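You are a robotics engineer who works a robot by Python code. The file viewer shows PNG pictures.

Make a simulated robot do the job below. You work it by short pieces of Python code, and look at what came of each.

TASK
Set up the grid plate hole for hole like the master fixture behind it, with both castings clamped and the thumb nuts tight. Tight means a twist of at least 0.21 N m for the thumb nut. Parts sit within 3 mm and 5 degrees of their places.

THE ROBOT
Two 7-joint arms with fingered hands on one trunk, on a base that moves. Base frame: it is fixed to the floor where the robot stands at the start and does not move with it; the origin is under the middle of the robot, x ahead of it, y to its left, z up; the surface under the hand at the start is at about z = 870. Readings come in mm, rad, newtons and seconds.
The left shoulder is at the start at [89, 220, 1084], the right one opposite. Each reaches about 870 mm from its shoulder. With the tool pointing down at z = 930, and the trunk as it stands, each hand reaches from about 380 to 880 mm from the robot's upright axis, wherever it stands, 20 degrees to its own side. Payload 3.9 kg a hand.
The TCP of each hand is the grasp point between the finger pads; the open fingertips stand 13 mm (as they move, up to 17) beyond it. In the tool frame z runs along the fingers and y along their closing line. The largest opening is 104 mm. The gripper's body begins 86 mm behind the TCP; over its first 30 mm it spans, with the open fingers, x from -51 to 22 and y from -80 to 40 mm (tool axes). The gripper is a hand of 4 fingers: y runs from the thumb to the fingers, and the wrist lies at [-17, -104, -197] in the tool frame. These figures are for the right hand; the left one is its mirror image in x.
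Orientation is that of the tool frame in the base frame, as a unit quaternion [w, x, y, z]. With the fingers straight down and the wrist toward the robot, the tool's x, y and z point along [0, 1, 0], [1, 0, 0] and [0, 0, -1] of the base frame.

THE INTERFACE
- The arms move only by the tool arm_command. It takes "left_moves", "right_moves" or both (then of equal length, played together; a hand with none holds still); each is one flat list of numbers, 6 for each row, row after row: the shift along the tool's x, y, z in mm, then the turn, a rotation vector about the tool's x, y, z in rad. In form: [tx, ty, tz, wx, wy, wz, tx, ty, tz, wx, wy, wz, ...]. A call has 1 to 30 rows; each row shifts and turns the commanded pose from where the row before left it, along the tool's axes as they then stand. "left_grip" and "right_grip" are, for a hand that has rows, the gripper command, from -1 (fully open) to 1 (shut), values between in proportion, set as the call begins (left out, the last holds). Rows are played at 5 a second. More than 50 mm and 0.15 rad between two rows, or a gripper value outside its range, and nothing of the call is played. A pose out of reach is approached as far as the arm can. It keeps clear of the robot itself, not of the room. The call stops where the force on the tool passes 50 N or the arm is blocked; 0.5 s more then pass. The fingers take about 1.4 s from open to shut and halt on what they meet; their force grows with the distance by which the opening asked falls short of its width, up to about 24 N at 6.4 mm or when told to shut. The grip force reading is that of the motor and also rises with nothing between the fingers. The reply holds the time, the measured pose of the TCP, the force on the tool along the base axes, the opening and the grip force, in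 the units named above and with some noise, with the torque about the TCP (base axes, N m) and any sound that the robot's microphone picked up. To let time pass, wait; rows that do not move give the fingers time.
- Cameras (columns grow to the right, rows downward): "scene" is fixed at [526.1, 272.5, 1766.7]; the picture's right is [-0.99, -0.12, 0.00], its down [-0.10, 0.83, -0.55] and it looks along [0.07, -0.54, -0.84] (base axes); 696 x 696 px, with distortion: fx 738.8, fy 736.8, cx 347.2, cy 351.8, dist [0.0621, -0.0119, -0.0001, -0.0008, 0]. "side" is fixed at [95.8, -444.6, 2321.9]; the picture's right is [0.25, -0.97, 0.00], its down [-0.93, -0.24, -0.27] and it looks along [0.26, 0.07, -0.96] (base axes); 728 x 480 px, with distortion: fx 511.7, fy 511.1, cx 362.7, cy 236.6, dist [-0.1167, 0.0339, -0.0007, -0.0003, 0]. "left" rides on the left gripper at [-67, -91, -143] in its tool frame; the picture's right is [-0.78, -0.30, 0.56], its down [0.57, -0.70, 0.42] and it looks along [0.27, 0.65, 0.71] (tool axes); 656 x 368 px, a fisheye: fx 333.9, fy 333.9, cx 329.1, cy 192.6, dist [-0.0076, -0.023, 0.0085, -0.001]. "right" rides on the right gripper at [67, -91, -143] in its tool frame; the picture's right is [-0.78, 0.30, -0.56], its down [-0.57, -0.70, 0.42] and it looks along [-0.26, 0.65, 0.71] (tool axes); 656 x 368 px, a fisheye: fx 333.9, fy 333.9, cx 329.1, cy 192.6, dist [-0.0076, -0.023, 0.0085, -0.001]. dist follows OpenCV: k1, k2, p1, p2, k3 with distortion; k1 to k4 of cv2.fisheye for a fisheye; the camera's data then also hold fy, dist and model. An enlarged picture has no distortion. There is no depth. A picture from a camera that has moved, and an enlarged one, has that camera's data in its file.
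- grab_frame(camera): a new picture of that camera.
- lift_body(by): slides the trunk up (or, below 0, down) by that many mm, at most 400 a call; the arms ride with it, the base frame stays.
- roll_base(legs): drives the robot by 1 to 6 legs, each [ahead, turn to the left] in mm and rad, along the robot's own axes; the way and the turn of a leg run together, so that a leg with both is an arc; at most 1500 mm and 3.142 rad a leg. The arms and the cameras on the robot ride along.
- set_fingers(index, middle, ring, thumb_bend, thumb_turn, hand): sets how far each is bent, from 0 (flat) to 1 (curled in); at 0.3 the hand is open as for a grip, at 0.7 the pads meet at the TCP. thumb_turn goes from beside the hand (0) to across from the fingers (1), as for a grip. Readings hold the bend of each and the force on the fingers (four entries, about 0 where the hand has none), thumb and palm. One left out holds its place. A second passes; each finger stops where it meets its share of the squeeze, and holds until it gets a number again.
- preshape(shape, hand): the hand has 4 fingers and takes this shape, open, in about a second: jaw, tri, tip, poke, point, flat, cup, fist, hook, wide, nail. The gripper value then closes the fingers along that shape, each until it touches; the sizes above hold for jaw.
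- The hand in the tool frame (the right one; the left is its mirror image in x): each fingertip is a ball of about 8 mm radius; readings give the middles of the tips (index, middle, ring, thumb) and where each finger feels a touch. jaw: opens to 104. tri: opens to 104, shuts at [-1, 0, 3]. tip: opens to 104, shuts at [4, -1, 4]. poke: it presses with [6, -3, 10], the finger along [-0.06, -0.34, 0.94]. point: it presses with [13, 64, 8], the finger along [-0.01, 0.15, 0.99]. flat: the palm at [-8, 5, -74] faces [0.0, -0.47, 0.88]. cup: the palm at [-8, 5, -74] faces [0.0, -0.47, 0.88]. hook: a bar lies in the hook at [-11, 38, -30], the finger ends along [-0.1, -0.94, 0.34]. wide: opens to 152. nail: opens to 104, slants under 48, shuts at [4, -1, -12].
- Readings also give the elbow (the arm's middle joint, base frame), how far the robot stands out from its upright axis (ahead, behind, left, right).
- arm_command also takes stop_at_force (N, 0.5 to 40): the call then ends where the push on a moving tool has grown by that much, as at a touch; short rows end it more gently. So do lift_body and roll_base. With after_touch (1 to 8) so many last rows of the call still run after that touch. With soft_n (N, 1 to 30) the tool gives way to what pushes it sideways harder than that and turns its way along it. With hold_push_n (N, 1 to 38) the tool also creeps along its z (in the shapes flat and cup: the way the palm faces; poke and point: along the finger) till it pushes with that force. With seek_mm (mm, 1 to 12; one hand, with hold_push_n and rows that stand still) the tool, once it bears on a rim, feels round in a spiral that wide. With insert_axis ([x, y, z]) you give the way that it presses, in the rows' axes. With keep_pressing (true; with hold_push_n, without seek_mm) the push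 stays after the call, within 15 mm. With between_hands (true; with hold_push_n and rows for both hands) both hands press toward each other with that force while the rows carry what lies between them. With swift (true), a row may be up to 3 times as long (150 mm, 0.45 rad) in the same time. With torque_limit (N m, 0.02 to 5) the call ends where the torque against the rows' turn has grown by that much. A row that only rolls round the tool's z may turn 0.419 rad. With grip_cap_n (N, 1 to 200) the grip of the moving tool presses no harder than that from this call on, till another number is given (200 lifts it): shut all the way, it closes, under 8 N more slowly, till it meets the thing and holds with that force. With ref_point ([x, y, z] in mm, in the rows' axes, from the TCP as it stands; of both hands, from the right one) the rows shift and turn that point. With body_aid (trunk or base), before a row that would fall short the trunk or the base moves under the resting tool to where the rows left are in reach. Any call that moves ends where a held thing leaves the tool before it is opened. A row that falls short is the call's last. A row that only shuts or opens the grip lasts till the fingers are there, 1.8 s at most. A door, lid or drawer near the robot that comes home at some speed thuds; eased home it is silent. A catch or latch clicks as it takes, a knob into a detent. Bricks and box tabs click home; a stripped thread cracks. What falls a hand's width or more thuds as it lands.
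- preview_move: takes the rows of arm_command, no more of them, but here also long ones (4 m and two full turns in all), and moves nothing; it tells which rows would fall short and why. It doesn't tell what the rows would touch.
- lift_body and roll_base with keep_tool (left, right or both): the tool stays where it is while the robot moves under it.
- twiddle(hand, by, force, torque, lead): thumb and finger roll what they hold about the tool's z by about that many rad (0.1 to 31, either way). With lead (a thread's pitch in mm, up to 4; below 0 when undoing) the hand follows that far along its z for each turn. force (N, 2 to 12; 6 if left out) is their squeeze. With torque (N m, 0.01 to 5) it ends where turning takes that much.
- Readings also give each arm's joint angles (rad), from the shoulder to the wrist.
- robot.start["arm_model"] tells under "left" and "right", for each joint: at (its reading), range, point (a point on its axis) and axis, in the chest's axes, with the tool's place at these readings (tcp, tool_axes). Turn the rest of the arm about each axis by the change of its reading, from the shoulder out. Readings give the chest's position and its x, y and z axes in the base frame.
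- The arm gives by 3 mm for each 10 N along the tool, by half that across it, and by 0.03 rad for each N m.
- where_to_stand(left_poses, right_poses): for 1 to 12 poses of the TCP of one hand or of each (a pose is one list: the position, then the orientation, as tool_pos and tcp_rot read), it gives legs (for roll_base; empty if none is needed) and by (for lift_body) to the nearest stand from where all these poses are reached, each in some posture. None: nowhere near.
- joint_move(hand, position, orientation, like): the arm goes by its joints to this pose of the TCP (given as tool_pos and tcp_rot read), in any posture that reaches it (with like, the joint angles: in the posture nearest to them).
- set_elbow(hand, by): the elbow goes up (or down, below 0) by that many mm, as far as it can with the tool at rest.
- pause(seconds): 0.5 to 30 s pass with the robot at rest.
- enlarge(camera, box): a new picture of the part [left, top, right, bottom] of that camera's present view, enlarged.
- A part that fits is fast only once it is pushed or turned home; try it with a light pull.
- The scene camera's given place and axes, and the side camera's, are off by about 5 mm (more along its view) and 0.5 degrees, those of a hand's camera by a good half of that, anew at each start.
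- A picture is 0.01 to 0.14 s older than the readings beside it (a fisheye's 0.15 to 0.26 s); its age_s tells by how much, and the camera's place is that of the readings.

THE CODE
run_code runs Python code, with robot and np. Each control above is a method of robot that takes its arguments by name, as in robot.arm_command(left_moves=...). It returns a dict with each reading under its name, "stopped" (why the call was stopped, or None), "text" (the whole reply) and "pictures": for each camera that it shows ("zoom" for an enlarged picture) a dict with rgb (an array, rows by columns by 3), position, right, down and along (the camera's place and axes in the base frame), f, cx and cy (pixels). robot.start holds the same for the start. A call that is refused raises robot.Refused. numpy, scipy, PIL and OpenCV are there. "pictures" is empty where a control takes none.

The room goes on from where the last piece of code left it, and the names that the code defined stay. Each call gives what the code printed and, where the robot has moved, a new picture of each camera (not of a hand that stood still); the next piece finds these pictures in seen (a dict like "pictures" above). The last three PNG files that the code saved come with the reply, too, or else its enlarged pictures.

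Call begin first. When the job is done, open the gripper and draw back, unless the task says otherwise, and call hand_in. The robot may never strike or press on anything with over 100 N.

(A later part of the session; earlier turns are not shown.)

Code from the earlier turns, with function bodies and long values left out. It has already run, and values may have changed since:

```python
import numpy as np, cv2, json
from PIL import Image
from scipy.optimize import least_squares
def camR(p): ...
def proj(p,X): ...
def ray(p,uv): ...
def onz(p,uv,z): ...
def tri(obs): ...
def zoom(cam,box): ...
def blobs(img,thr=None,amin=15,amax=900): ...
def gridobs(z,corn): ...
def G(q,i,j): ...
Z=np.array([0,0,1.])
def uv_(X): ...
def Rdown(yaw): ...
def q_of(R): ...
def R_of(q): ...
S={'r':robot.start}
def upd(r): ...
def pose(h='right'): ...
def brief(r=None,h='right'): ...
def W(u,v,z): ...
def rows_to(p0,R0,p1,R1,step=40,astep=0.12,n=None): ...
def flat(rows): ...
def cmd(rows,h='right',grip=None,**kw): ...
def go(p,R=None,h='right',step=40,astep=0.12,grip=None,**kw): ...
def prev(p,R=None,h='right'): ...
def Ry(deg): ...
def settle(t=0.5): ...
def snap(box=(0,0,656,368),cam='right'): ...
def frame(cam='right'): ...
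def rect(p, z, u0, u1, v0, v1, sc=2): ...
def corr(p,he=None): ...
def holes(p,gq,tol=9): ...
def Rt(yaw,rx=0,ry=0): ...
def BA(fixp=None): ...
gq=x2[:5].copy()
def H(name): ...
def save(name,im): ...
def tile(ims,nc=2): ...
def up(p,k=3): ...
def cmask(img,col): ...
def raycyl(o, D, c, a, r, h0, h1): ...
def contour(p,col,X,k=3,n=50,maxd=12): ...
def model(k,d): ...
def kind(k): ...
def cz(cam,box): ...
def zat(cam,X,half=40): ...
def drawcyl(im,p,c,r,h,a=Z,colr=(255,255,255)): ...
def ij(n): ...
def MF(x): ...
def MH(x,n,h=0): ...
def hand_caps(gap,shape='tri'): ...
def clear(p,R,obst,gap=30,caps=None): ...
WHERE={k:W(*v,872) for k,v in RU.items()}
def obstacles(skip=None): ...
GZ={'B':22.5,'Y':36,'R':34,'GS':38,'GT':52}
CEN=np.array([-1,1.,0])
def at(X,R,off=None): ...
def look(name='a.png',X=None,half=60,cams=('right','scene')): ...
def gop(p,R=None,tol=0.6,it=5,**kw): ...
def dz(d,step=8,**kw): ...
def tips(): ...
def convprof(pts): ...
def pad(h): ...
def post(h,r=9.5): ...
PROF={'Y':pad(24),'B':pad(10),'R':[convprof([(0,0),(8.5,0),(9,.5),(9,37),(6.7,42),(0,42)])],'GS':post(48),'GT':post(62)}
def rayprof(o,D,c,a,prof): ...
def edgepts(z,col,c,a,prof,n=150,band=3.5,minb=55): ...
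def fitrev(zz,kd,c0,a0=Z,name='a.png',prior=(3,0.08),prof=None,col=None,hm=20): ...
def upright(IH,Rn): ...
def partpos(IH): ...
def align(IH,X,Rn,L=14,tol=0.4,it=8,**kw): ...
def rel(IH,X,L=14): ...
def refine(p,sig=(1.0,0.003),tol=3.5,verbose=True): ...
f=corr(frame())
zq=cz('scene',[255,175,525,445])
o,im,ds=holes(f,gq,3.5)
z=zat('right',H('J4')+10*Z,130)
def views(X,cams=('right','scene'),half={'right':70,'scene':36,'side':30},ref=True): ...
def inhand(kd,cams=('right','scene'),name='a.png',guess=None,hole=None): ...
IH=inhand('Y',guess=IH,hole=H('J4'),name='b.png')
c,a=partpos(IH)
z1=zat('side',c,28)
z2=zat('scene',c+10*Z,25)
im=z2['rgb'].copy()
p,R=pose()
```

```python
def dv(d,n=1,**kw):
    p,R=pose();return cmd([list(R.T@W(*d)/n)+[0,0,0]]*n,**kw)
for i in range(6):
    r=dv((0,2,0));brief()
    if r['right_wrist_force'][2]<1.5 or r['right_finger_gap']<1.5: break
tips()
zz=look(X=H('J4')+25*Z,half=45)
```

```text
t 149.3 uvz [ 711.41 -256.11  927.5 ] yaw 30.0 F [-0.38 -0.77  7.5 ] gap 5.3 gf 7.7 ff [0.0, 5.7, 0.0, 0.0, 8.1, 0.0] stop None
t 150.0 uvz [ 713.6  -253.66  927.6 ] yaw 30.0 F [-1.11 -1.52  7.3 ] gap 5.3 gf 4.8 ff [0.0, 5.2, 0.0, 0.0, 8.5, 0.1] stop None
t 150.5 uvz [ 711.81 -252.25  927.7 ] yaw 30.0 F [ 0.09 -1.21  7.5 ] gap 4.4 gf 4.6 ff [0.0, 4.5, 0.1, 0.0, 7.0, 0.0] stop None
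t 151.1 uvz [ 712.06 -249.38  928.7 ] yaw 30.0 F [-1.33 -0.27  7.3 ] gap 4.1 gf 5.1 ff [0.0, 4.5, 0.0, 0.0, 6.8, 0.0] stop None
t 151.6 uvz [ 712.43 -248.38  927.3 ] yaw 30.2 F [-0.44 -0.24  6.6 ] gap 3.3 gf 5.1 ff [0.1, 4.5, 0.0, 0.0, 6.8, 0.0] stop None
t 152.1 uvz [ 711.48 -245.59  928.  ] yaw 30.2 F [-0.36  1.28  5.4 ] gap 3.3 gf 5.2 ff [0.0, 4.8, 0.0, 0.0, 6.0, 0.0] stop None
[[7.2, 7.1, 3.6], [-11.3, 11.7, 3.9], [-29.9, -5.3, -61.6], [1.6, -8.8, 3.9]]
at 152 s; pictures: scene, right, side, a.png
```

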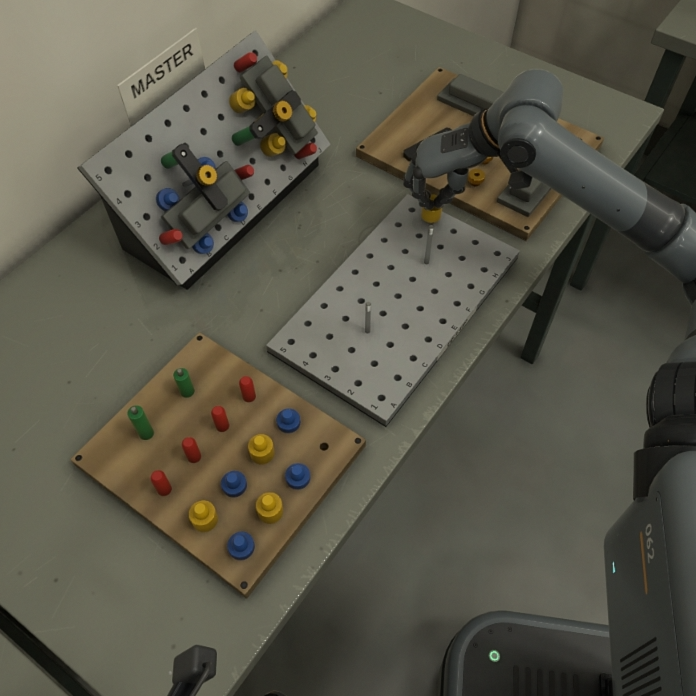

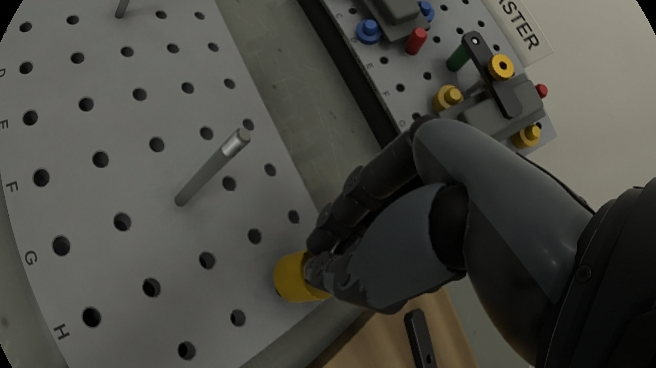

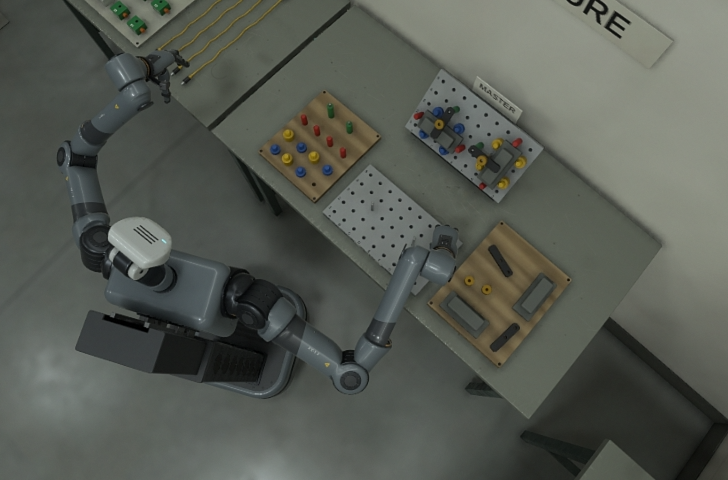

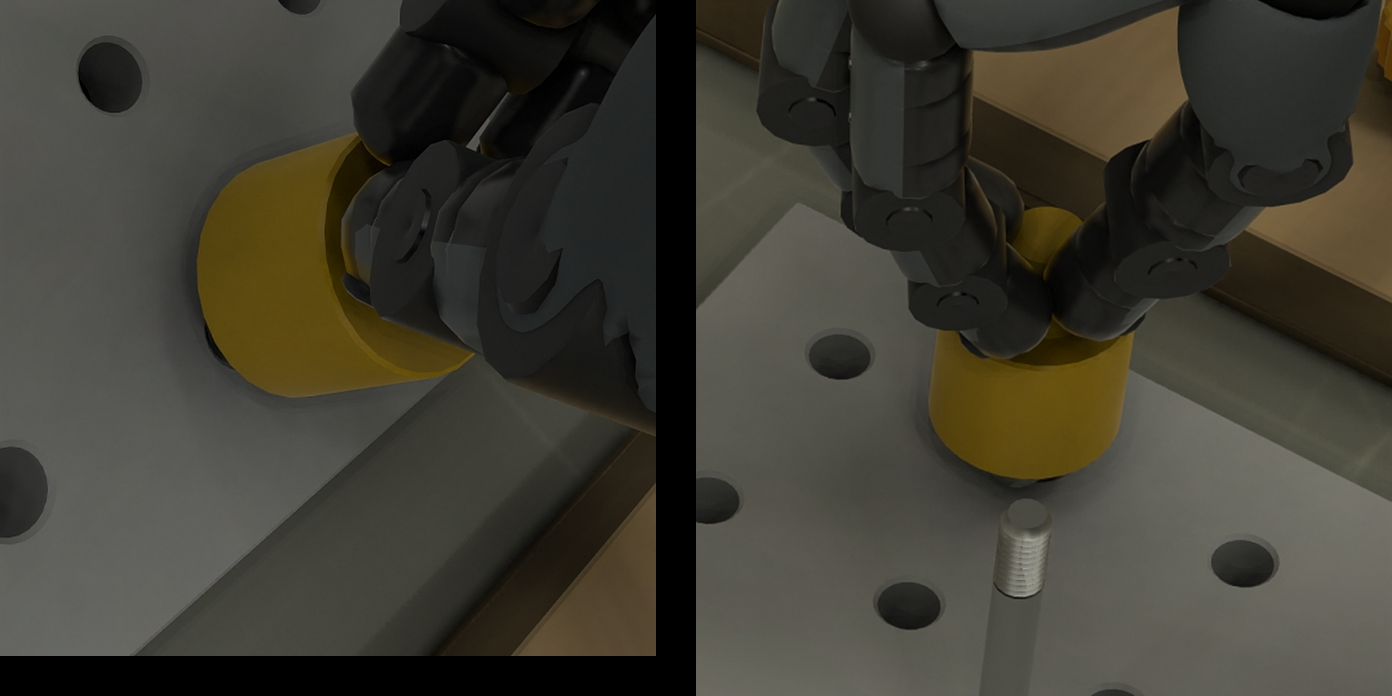

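```python
p,R=pose()
g=(R.T@(H('J4')+W(1.4,4,14.5)-p),R.T@Z)
PROF['Y']=pad(25)
IH=inhand('Y',guess=g,hole=H('J4'));rel(IH,H('J4'))
print(S['r']['text'].split('right_touch')[1][:80])
```

```text
refine 30 mean err [0.32 1.02] dx [0.19 1.2  0.06] [-0.92  0.34 -0.48] res 0.47
fit n [150, 129] med 0.16 tilt [-0.26 -2.22]
in hand [-5.11 -0.71 45.47] [ -9.8    0.58 -56.45]
base [ 2.15  3.6  13.89] tip [ 2.21  4.15 -0.1 ] tilt [-0.26 -2.22]
: [-, [-9.2, 7.2, 7.6], -, [-3.4, -4.9, 5.9]]
right_joint angles: [-0.607, 1.045
at 152 s; pictures: a.png
```

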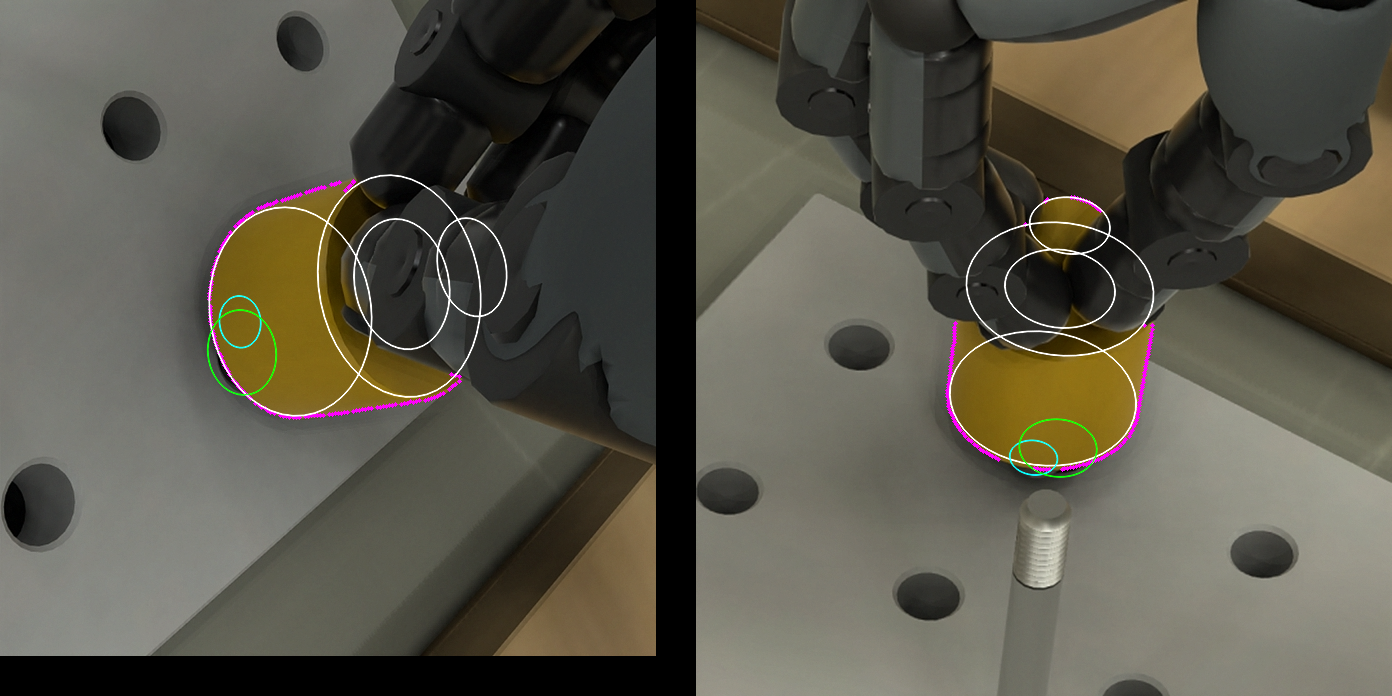

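```python
def pinch():
    t=np.array(S['r']['right_fingertips']);return np.linalg.norm(t[1]-t[3])
d0=pinch();print(d0)
for i in range(3):
    r=dv((0,0,1.3));brief();print(pinch())
    if r['right_wrist_force'][2]<-0.3 or pinch()<d0-2.5: break
IH=inhand('Y',guess=IH,hole=H('J4'));rel(IH,H('J4'))
print(S['r']['text'].split('right_touch')[-1][:80]);tips()
```

```text
24.221065211918322
t 152.6 uvz [ 711.51 -245.23  928.  ] yaw 30.2 F [ 0.29 -0.53  5.4 ] gap 3.2 gf 5.4 ff [0.0, 4.4, 0.0, 0.0, 5.9, 0.0] stop None
23.29141472731959
t 153.0 uvz [ 711.75 -245.67  928.5 ] yaw 30.1 F [-0.16 -0.54  3.8 ] gap 3.1 gf 4.7 ff [0.0, 3.3, 0.0, 0.1, 4.7, 0.0] stop None
24.4409492450682
t 153.5 uvz [ 713.19 -245.8   927.9 ] yaw 29.9 F [-0.45 -0.02  2.2 ] gap 2.8 gf 5.5 ff [0.1, 2.8, 0.0, 0.1, 3.5, 0.1] stop None
23.94765124182328
refine 30 mean err [ 0.8  -0.44] dx [-0.98  0.12 -0.24] [-0.88 -0.25 -1.35] res 0.50
fit n [150, 130] med 0.12 tilt [-0.08 -1.48]
in hand [-3.97 -1.91 44.48] [ -8.93   0.97 -56.59]
base [ 1.89  4.02 14.52] tip [1.91 4.38 0.52] tilt [-0.08 -1.48]
: [-, [-10.2, 6.6, 7.9], -, [-1.1, -3.8, 6.1]]
right_joint angles: [-0.606, 1.04
[[7.2, 7.1, 3.6], [-11.3, 11.7, 3.9], [-29.9, -5.3, -61.6], [0.7, -9.0, 2.9]]
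at 153 s; pictures: scene, side, a.png
```

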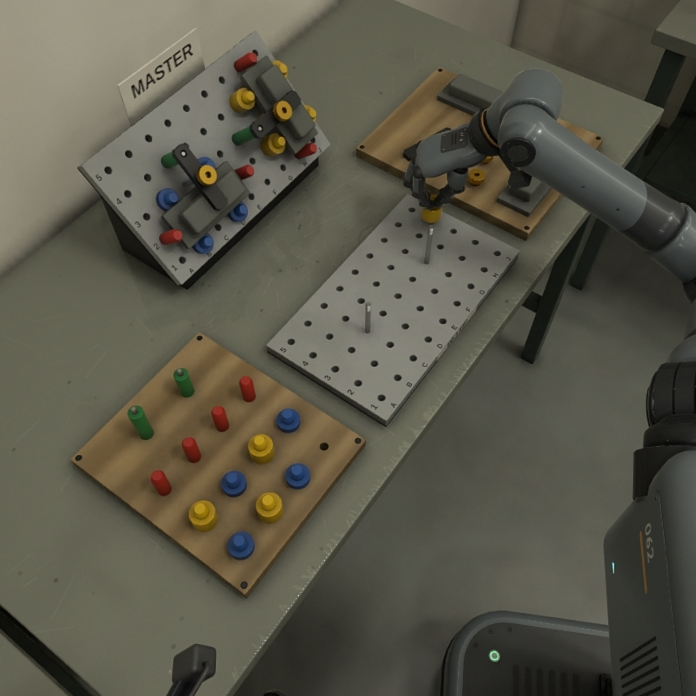

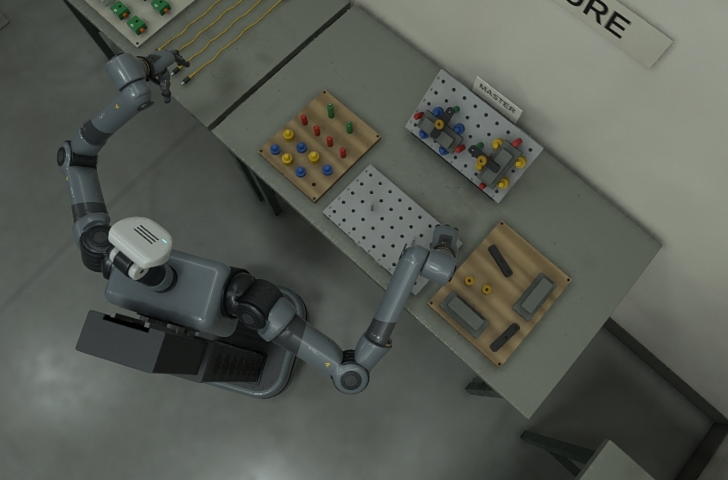

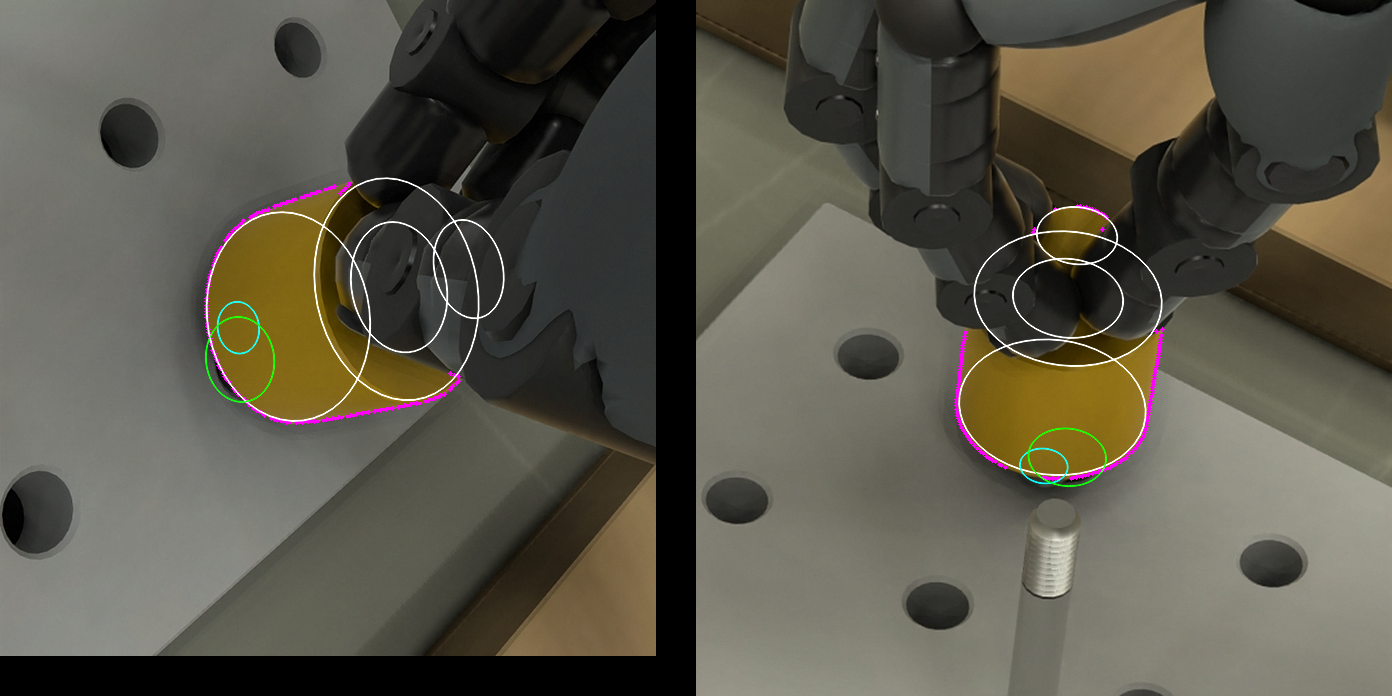

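```python
r=dv((0,0,1.6));brief();print(pinch())
r=dv((-1.0,-2.0,1.2));brief();print(pinch())
IH=inhand('Y',guess=IH,hole=H('J4'));rel(IH,H('J4'))
print(S['r']['text'].split('right_touch')[-1][:80]);tips()
```

```text
t 154.5 uvz [ 712.88 -246.08  929.5 ] yaw 30.0 F [-0.26 -0.37 -0.6 ] gap 0.4 gf 5.6 ff [0.0, 0.1, 0.1, 0.0, 0.1, 0.1] stop stopped in row 1 (right hand): the held thing left the tool; the commanded pose is now the measured one
16.42498097411379
t 155.2 uvz [ 711.83 -249.16  930.8 ] yaw 30.0 F [-0.62 -0.11  0.2 ] gap 0.4 gf 8.2 ff [0.0, 0.1, 0.0, 0.1, 0.0, 0.0] stop None
13.880561948278606
refine 31 mean err [0.65 0.23] dx [-0.22  0.82 -0.  ] [-1.84  1.18 -0.72] res 0.40
fit n [21, 11] med 0.29 tilt [0.07 6.46]
in hand [-8.22 -3.68 57.35] [ -2.21   5.13 -57.03]
base [ 2.43 -5.21  5.2 ] tip [ 2.42 -6.79 -8.71] tilt [0.07 6.46]
clock: 155.2
left_tool_pos: [739.0, 265.3, 1109.5]
left_tcp_rot: [0.0, 0.708, 0.
[[7.3, 5.2, 4.7], [-10.2, 4.0, 2.4], [-30.0, -6.8, -60.2], [0.1, -5.3, 2.7]]
at 158 s; pictures: scene, right, side, a.png
```

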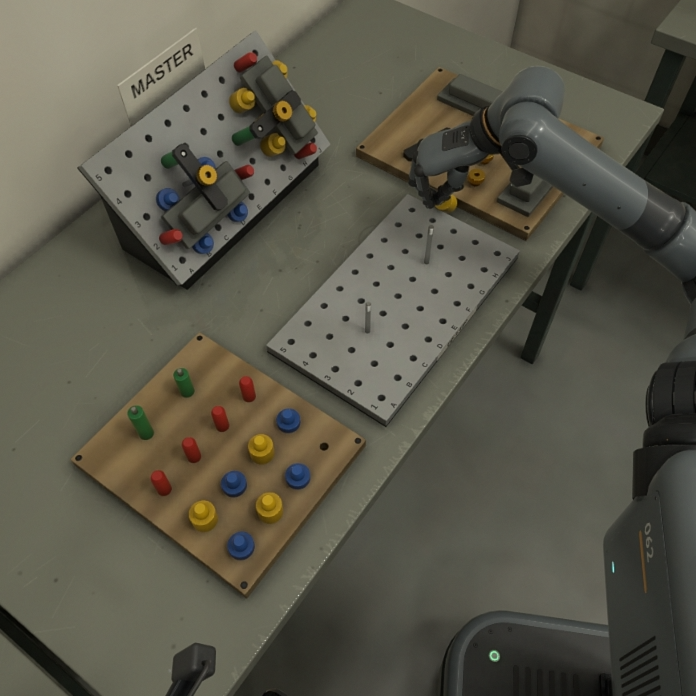

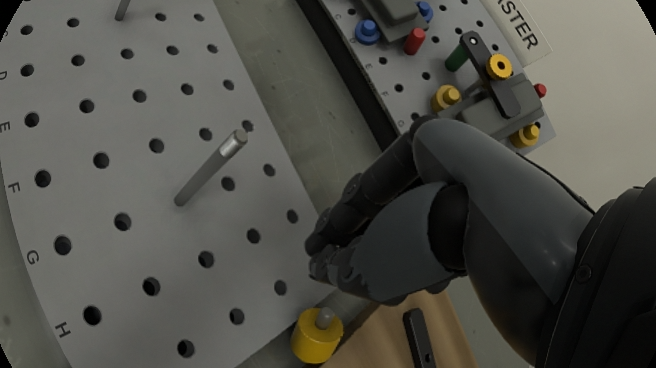

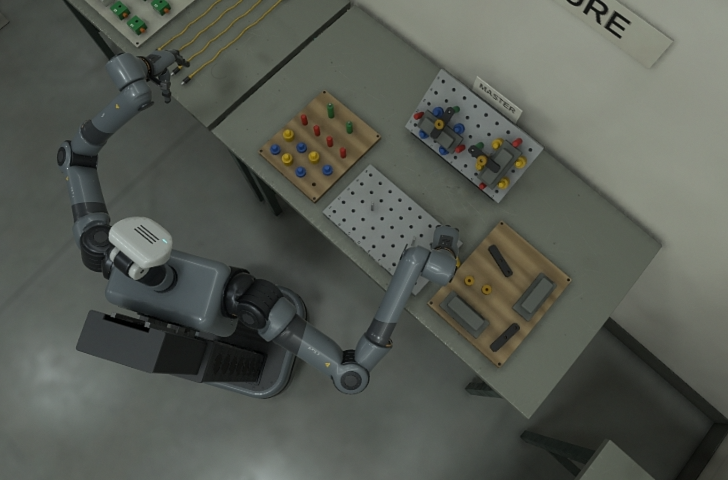

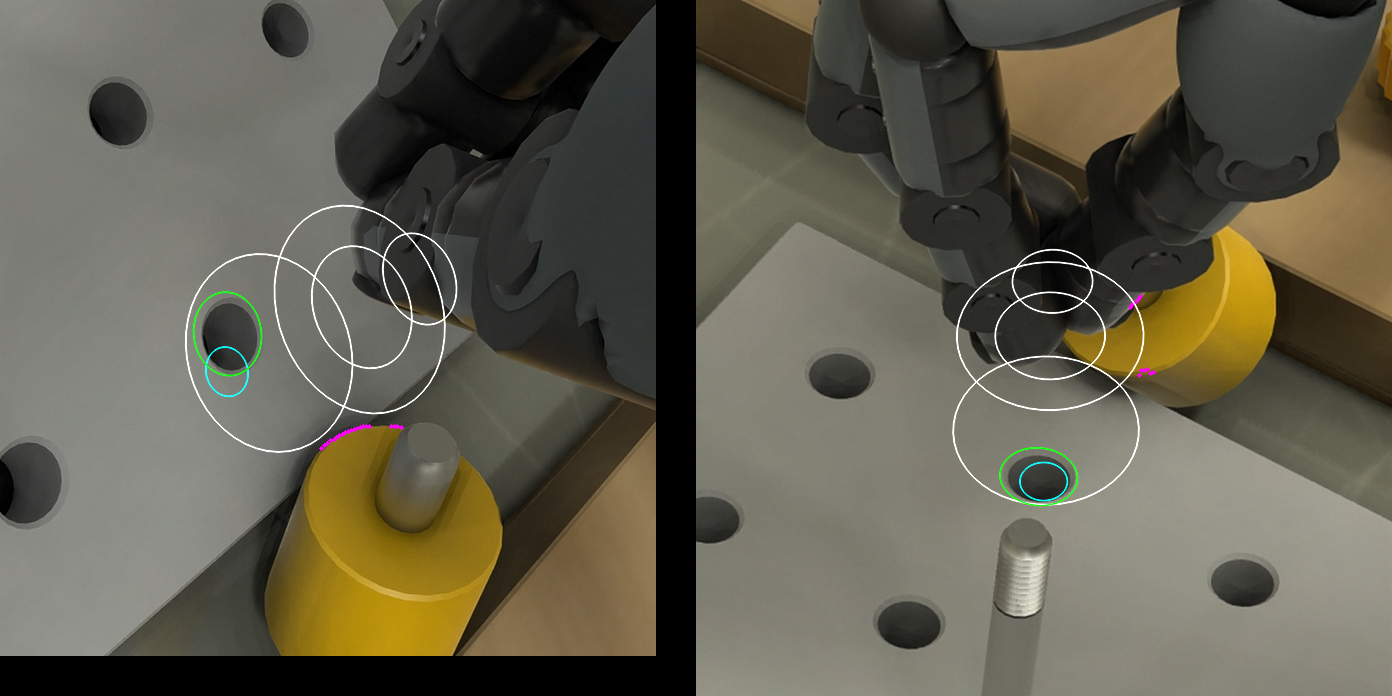

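```python
p,R=pose();go(p+Z*50,step=15)
gop(W(700,-300,975),Ry(20));r=cmd([[0]*6],grip=0.2);settle()
Xf=W(705,-305,875)
zz=views(Xf,('right','scene','side'),{'right':80,'scene':36,'side':25})
save('a.png',np.clip(tile([z['rgb'] for z in zz],3)*1.4,0,255).astype(np.uint8))
```

```text
refine 39 mean err [-0.24 -0.94] dx [ 0.16 -0.51 -0.15] [-1.02  0.72  0.27] res 0.33
at 169 s; pictures: scene, right, side
```

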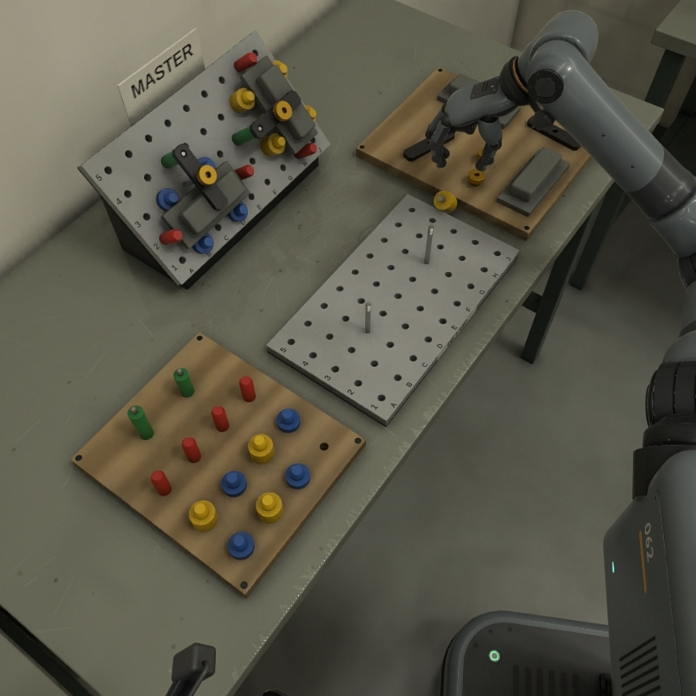

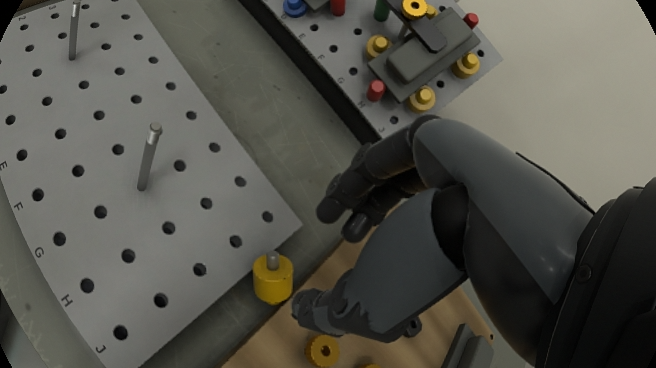

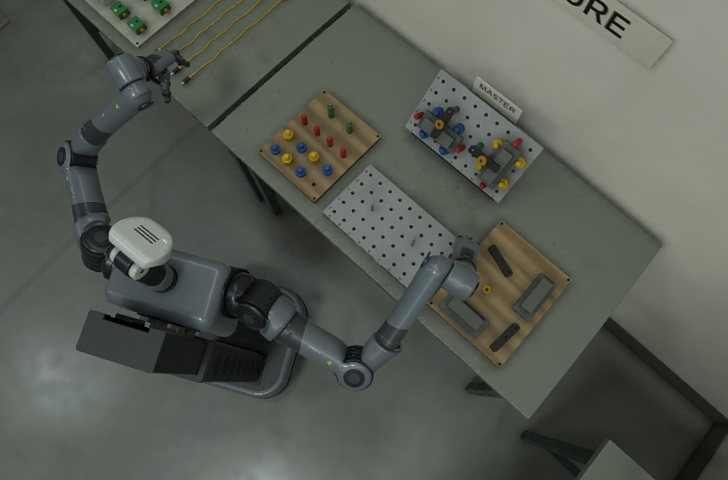

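View /workdir/runs/start0/a.png

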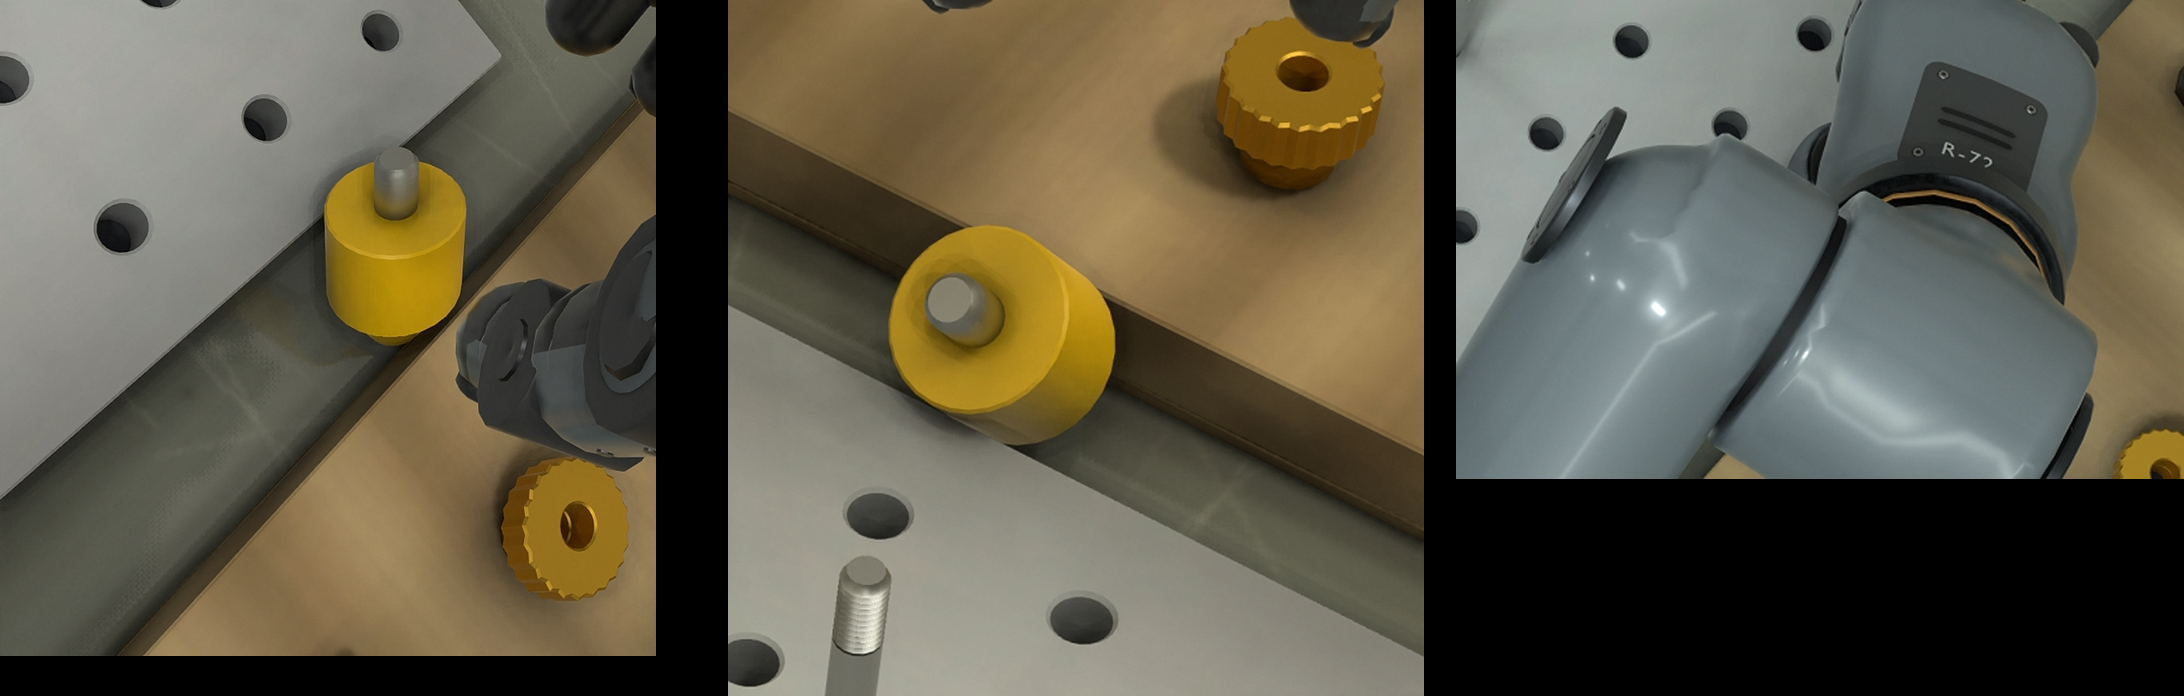

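```python
Xt,e=tri([(zz[0],(398,160)),(zz[1],(224,299))]);Xb,e2=tri([(zz[0],(396,206)),(zz[1],(250,320))]);print(uv_(Xt),uv_(Xb),e,e2,np.linalg.norm(Xt-Xb))
a0=(Xb-Xt)/np.linalg.norm(Xb-Xt)
cF,aF=fitrev(zz[:2],'Y',Xb,a0,'b.png',prior=(5,.3));print(uv_(cF),uv_(aF),(cF-Xt)@aF)
WHERE.pop('Y1',None)
# grip test on Y3: tri on the body
k='Y3';R=Ry(40)
print(clear(WHERE[k]+Z*19,R,obstacles(k),42),[ (y,clear(WHERE[k]+Z*19,Ry(y),obstacles(k),40)[0]) for y in range(-40,70,10)])
k='Y2';print([ (y,clear(WHERE[k]+Z*19,Ry(y),obstacles(k),40)[0]) for y in range(-40,70,10)])
k='Y4';print([ (y,clear(WHERE[k]+Z*19,Ry(y),obstacles(k),40)[0]) for y in range(-40,70,10)])
for n in('G2','G4'):print(n,[ (y,clear(H(n)+Z*19,Ry(y),obstacles(),40)[0]) for y in range(-90,110,10)])
```

```text
[ 721.   -285.36  895.52] [ 719.84 -293.87  884.1 ] [np.float64(0.36639399678275913), np.float64(0.3663939967829885)] [np.float64(0.30588735608719714), np.float64(0.30588735608738526)] 14.295253929049922
fit n [89, 103] med 0.11 tilt [ -5.61 -35.37]
[ 719.88 -293.9   884.13] [-0.1  -0.62 -0.78] 14.273959175532761
(9.4, 'B4') [(-40, 8.4), (-30, 11.1), (-20, 8.4), (-10, 7.9), (0, 3.2), (10, -0.4), (20, 1.0), (30, 6.7), (40, 9.6), (50, 5.8), (60, 2.6)]
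[(-40, 8.2), (-30, 6.3), (-20, 3.8), (-10, 4.1), (0, 1.8), (10, -2.0), (20, -1.8), (30, 2.4), (40, 7.3), (50, 6.0), (60, 2.7)]
[(-40, 8.2), (-30, 10.9), (-20, 8.3), (-10, 7.8), (0, 3.0), (10, -0.5), (20, 1.0), (30, 6.7), (40, 11.9), (50, 9.9), (60, 10.3)]
G2 [(-90, 22.5), (-80, 20.0), (-70, 16.2), (-60, 11.4), (-50, 5.2), (-40, -1.1), (-30, -7.5), (-20, -13.7), (-10, -9.8), (0, -4.0), (10, -10.7), (20, -10.9), (30, -4.8), (40, -5.8), (50, -12.5), (60, -11.4), (70, -8.4), (80, -6.1), (90, -5.0), (100, -3.7)]
G4 [(-90, -5.0), (-80, -3.7), (-70, -2.9), (-60, 0.8), (-50, 5.7), (-40, 7.6), (-30, 1.3), (-20, -5.3), (-10, -12.0), (0, -18.3), (10, -12.0), (20, -5.3), (30, 1.3), (40, 7.6), (50, 13.8), (60, 19.7), (70, 25.2), (80, 24.6), (90, 22.5), (100, 20.0)]
at 169 s; pictures: b.png
```

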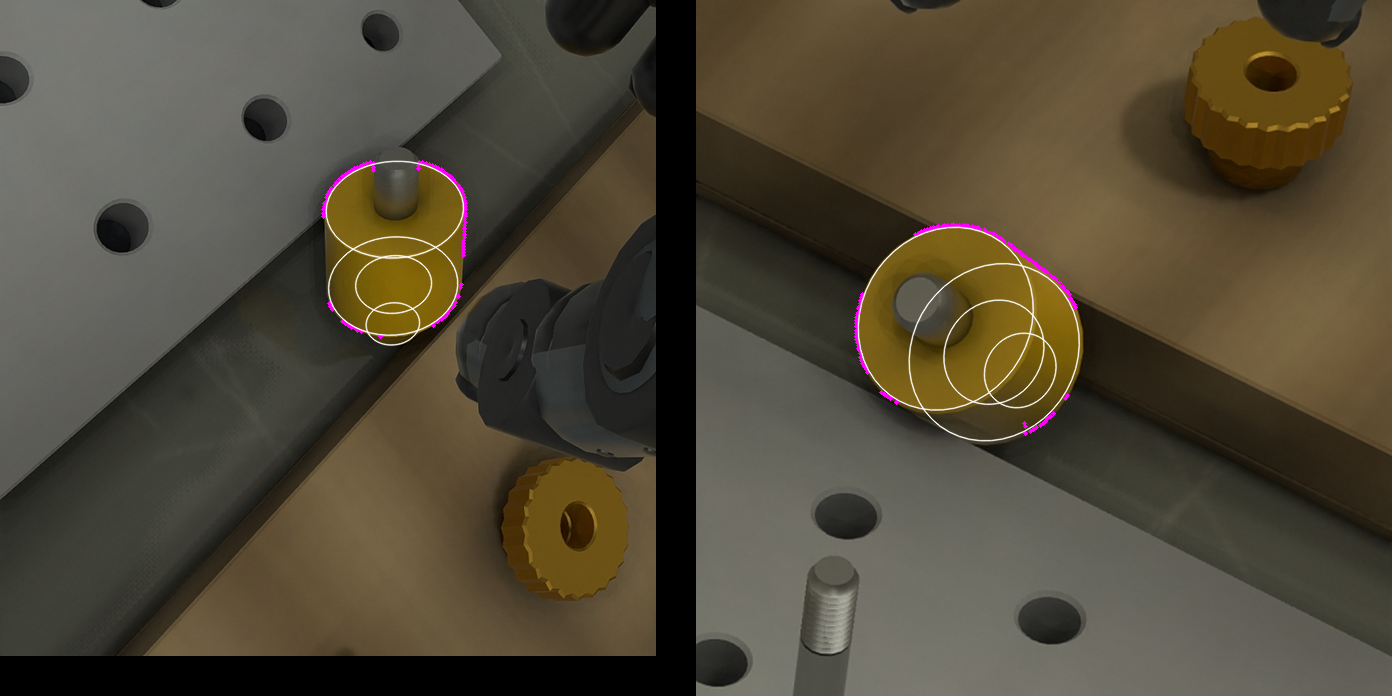

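```python
def gv(gap): return float(np.interp(gap,[0,15.3,26.1,41.5,69.1,104],[1,0.7,0.5,0.2,-0.3,-1]))
def touch(): 
    t=[l for l in S['r']['text'].split('\n') if l.startswith('right_touch') or 'sound' in l.lower()];print(t)
go(W(700,-200,1020),Ry(30));
k='Y3';R=Ry(40);GZ['Y']=19;CEN=np.array([-0.7,1.0,0])
go(at(WHERE[k]+Z*140,R),R,grip=gv(42));gop(at(WHERE[k]+Z*60,R),R)
gop(at(WHERE[k]+Z*GZ['Y'],R),R,step=15,stop_at_force=4);brief();tips()
r=cmd([[0]*6],grip=gv(24),grip_cap_n=12);settle();brief();tips();touch()
def rackfit(k,name=None):
    p,R=pose();c0=p+R@np.r_[CEN[:2],GZ[kind(k)]];zz=views(c0+Z*12,ref=False);c,a=fitrev(zz,kind(k),c0,Z,name);print('in hand',R.T@(c-p),R.T@a*57.3);return c,a
rackfit(k)
r=dz(7,4,stop_at_force=8);settle();brief();tips();rackfit(k)
for i in range(6):
    dv((0.4*(-1)**i,0,1.5*(-1)**i));settle(2)
brief();tips();touch();rackfit(k,'a.png')
```

```text
t 184.6 uvz [675.54 224.38 891.5 ] yaw 39.7 F [-0.11 -0.63  0.5 ] gap 42.1 gf 0.0 ff [0.0, 0.0, 0.0, 0.0, 0.0, 0.0] stop None
[[9.5, 29.6, 3.8], [-10.4, 28.7, 3.9], [-30.0, -7.1, -53.8], [0.1, -30.2, 3.1]]
t 186.6 uvz [675.67 224.57 891.6 ] yaw 39.7 F [1.58 0.86 1.6 ] gap 24.5 gf 3.9 ff [2.0, 1.6, 0.0, 0.0, 3.2, 0.0] stop None
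[[8.5, 19.9, 4.5], [-11.3, 18.6, 2.8], [-29.5, -6.6, -62.0], [-0.3, -23.1, 2.7]]
['right_touch: [[7.1, 14.4, 3.9], [-7.4, 13.2, 2.6], -, [-1.6, -16.2, 2.8]]']
fit n [107, 150] med 0.13 tilt [ 0.72 -0.47]
in hand [-0.17 -0.05 18.59] [ -0.82   0.25 -57.29]
t 188.0 uvz [674.53 222.69 898.3 ] yaw 39.7 F [-0.13 -0.18 -1.5 ] gap 23.5 gf 1.7 ff [2.0, 1.3, 0.0, 0.1, 3.2, 0.0] stop None
[[8.5, 19.9, 4.5], [-11.2, 18.9, 4.1], [-29.8, -4.4, -62.5], [0.3, -22.9, 3.2]]
fit n [139, 133] med 0.08 tilt [-0.03  0.92]
in hand [-0.43  0.73 20.91] [  0.73   0.56 -57.29]
t 203.4 uvz [675.18 223.16 899.2 ] yaw 39.9 F [-0.84 -0.34 -0.6 ] gap 22.7 gf 0.6 ff [1.0, 0.6, 0.0, 0.0, 1.7, 0.0] stop None
[[8.0, 18.6, 3.7], [-10.4, 19.4, 3.9], [-30.2, -7.1, -55.0], [-0.5, -23.7, 3.7]]
['right_touch: [[6.7, 13.4, 4.6], [-8.4, 13.1, 4.2], -, [-0.4, -16.8, 4.3]]']
fit n [141, 150] med 0.10 tilt [ 1.31 -0.12]
in hand [-1.9   0.73 29.77] [ -1.08   0.75 -57.28]
at 203 s; pictures: scene, right, side, a.png
```

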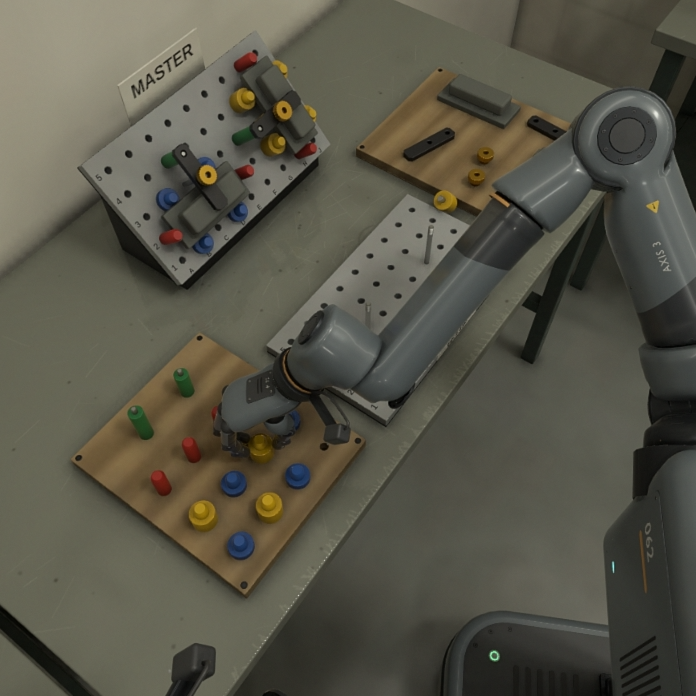

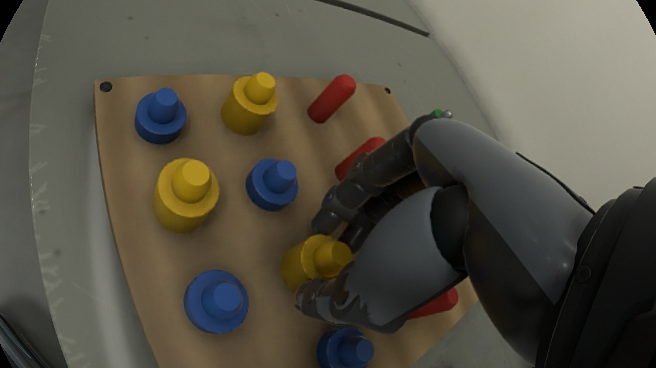

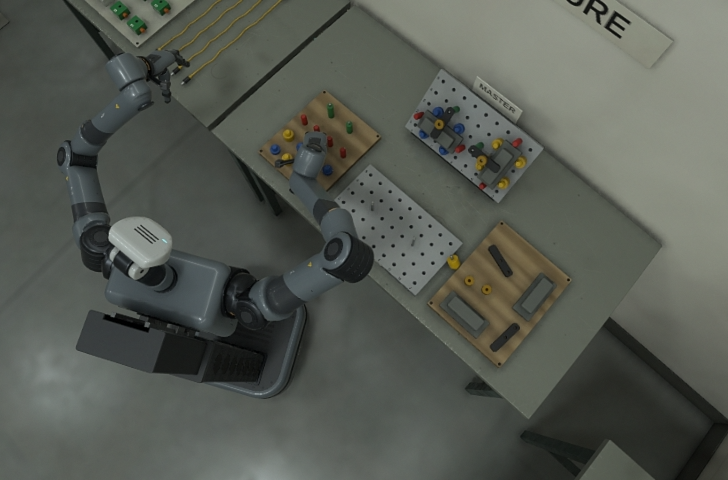

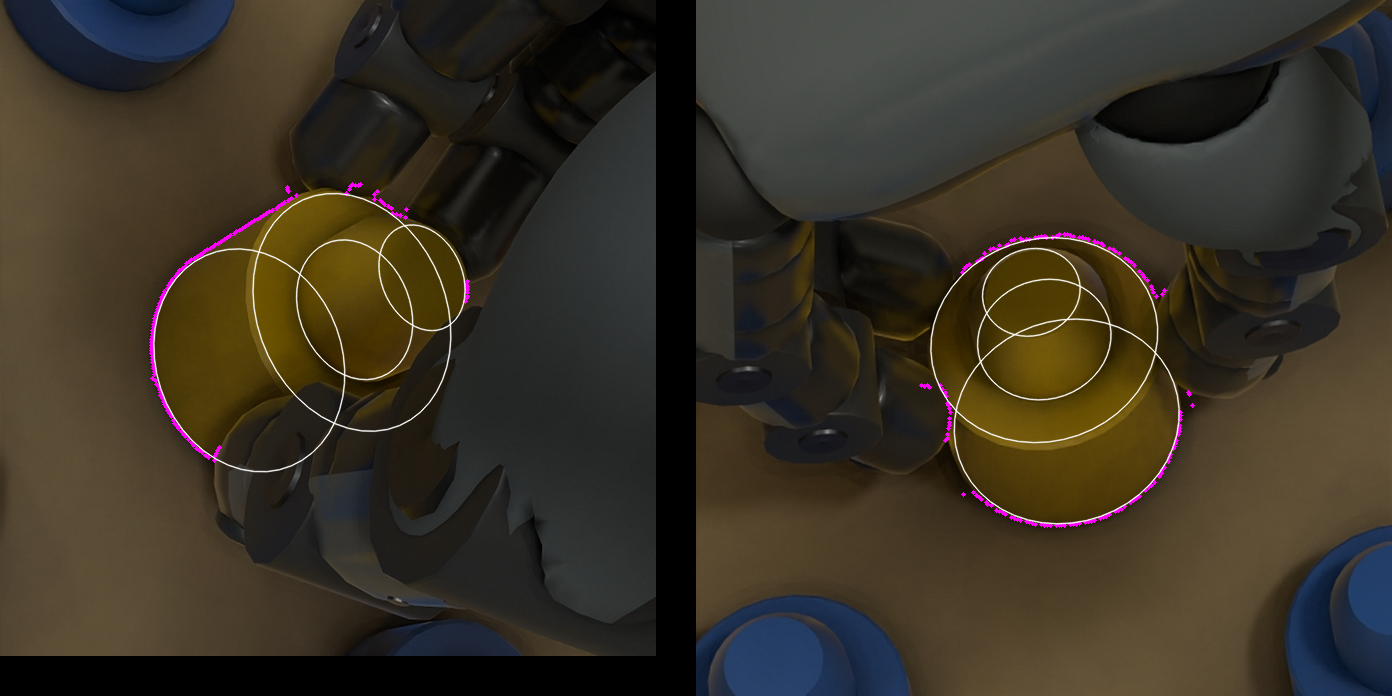

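```python
R=Ry(40)
cmd([[0]*6],grip=gv(40));gop(at(WHERE[k]+Z*17,R),R,step=15,stop_at_force=4);brief();tips()
r=cmd([[0]*6],grip=gv(16),grip_cap_n=20);settle();brief();tips();touch()
rackfit(k)
r=dz(8,4,stop_at_force=8);settle();brief();tips();rackfit(k)
for j in range(2):
    for i in range(4):
        dv((0.4*(-1)**i,0,1.5*(-1)**i));settle(2)
    brief();tips();touch();rackfit(k,'a.png')
```

```text
t 212.1 uvz [673.19 223.67 888.2 ] yaw 40.2 F [ 0.3  -0.75 -0.3 ] gap 39.3 gf 0.1 ff [0.1, 0.1, 0.0, 0.0, 0.0, 0.0] stop None
[[9.2, 28.1, 3.9], [-11.0, 28.8, 3.4], [-29.3, -7.1, -54.0], [-0.5, -29.5, 3.2]]
t 213.7 uvz [672.88 223.62 888.2 ] yaw 40.2 F [-1.65 -0.1   0.4 ] gap 24.9 gf 19.5 ff [8.7, 8.4, 0.0, 0.0, 18.1, 0.0] stop None
[[9.3, 19.8, 3.0], [-11.2, 18.9, 2.7], [-31.2, -5.4, -62.6], [-0.6, -19.8, 2.6]]
['right_touch: [[7.2, 15.3, 3.1], [-8.4, 15.0, 3.3], -, [0.0, -14.5, 2.0]]']
fit n [136, 150] med 0.19 tilt [-0.17  0.48]
in hand [-4.09  2.27 18.51] [  0.73   0.12 -57.3 ]
t 215.0 uvz [674.72 222.34 896.  ] yaw 40.2 F [-2.37 -0.04 -1.6 ] gap 24.8 gf 20.4 ff [9.1, 8.3, 0.1, 0.1, 18.1, 0.0] stop None
[[9.3, 19.8, 3.0], [-11.2, 18.9, 2.7], [-30.7, -5.0, -64.1], [-0.6, -19.8, 2.6]]
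fit n [114, 145] med 0.19 tilt [ 2.9  -3.01]
in hand [-0.4   1.75 16.71] [ -3.9    0.06 -57.17]
t 225.2 uvz [676.19 222.57 897.4 ] yaw 40.2 F [ 0.25 -0.66 -1.7 ] gap 22.7 gf 19.8 ff [10.3, 7.7, 0.1, 0.1, 17.7, 0.0] stop None
[[9.5, 19.8, 4.5], [-10.6, 19.0, 4.6], [-30.7, -5.0, -64.1], [1.1, -20.9, 3.1]]
['right_touch: [[6.9, 15.6, 4.5], [-8.7, 14.4, 4.0], -, [1.0, -14.6, 2.3]]']
fit n [130, 124] med 0.18 tilt [-1.22  2.94]
in hand [ 0.61  0.36 16.29] [  3.3    0.76 -57.2 ]
t 235.1 uvz [675.38 222.59 897.3 ] yaw 40.2 F [-0.45 -0.02 -0.9 ] gap 22.6 gf 18.8 ff [9.9, 8.3, 0.0, 0.0, 18.2, 0.0] stop None
[[9.5, 19.8, 4.5], [-10.6, 19.0, 4.6], [-30.7, -5.0, -64.1], [0.1, -19.7, 3.3]]
['right_touch: [[6.3, 14.7, 3.9], [-8.4, 15.3, 4.4], -, [-0.5, -14.8, 2.7]]']
fit n [128, 127] med 0.12 tilt [0.02 1.65]
in hand [-0.3   0.94 16.74] [  1.51   0.87 -57.27]
at 235 s; pictures: scene, side, a.png
```

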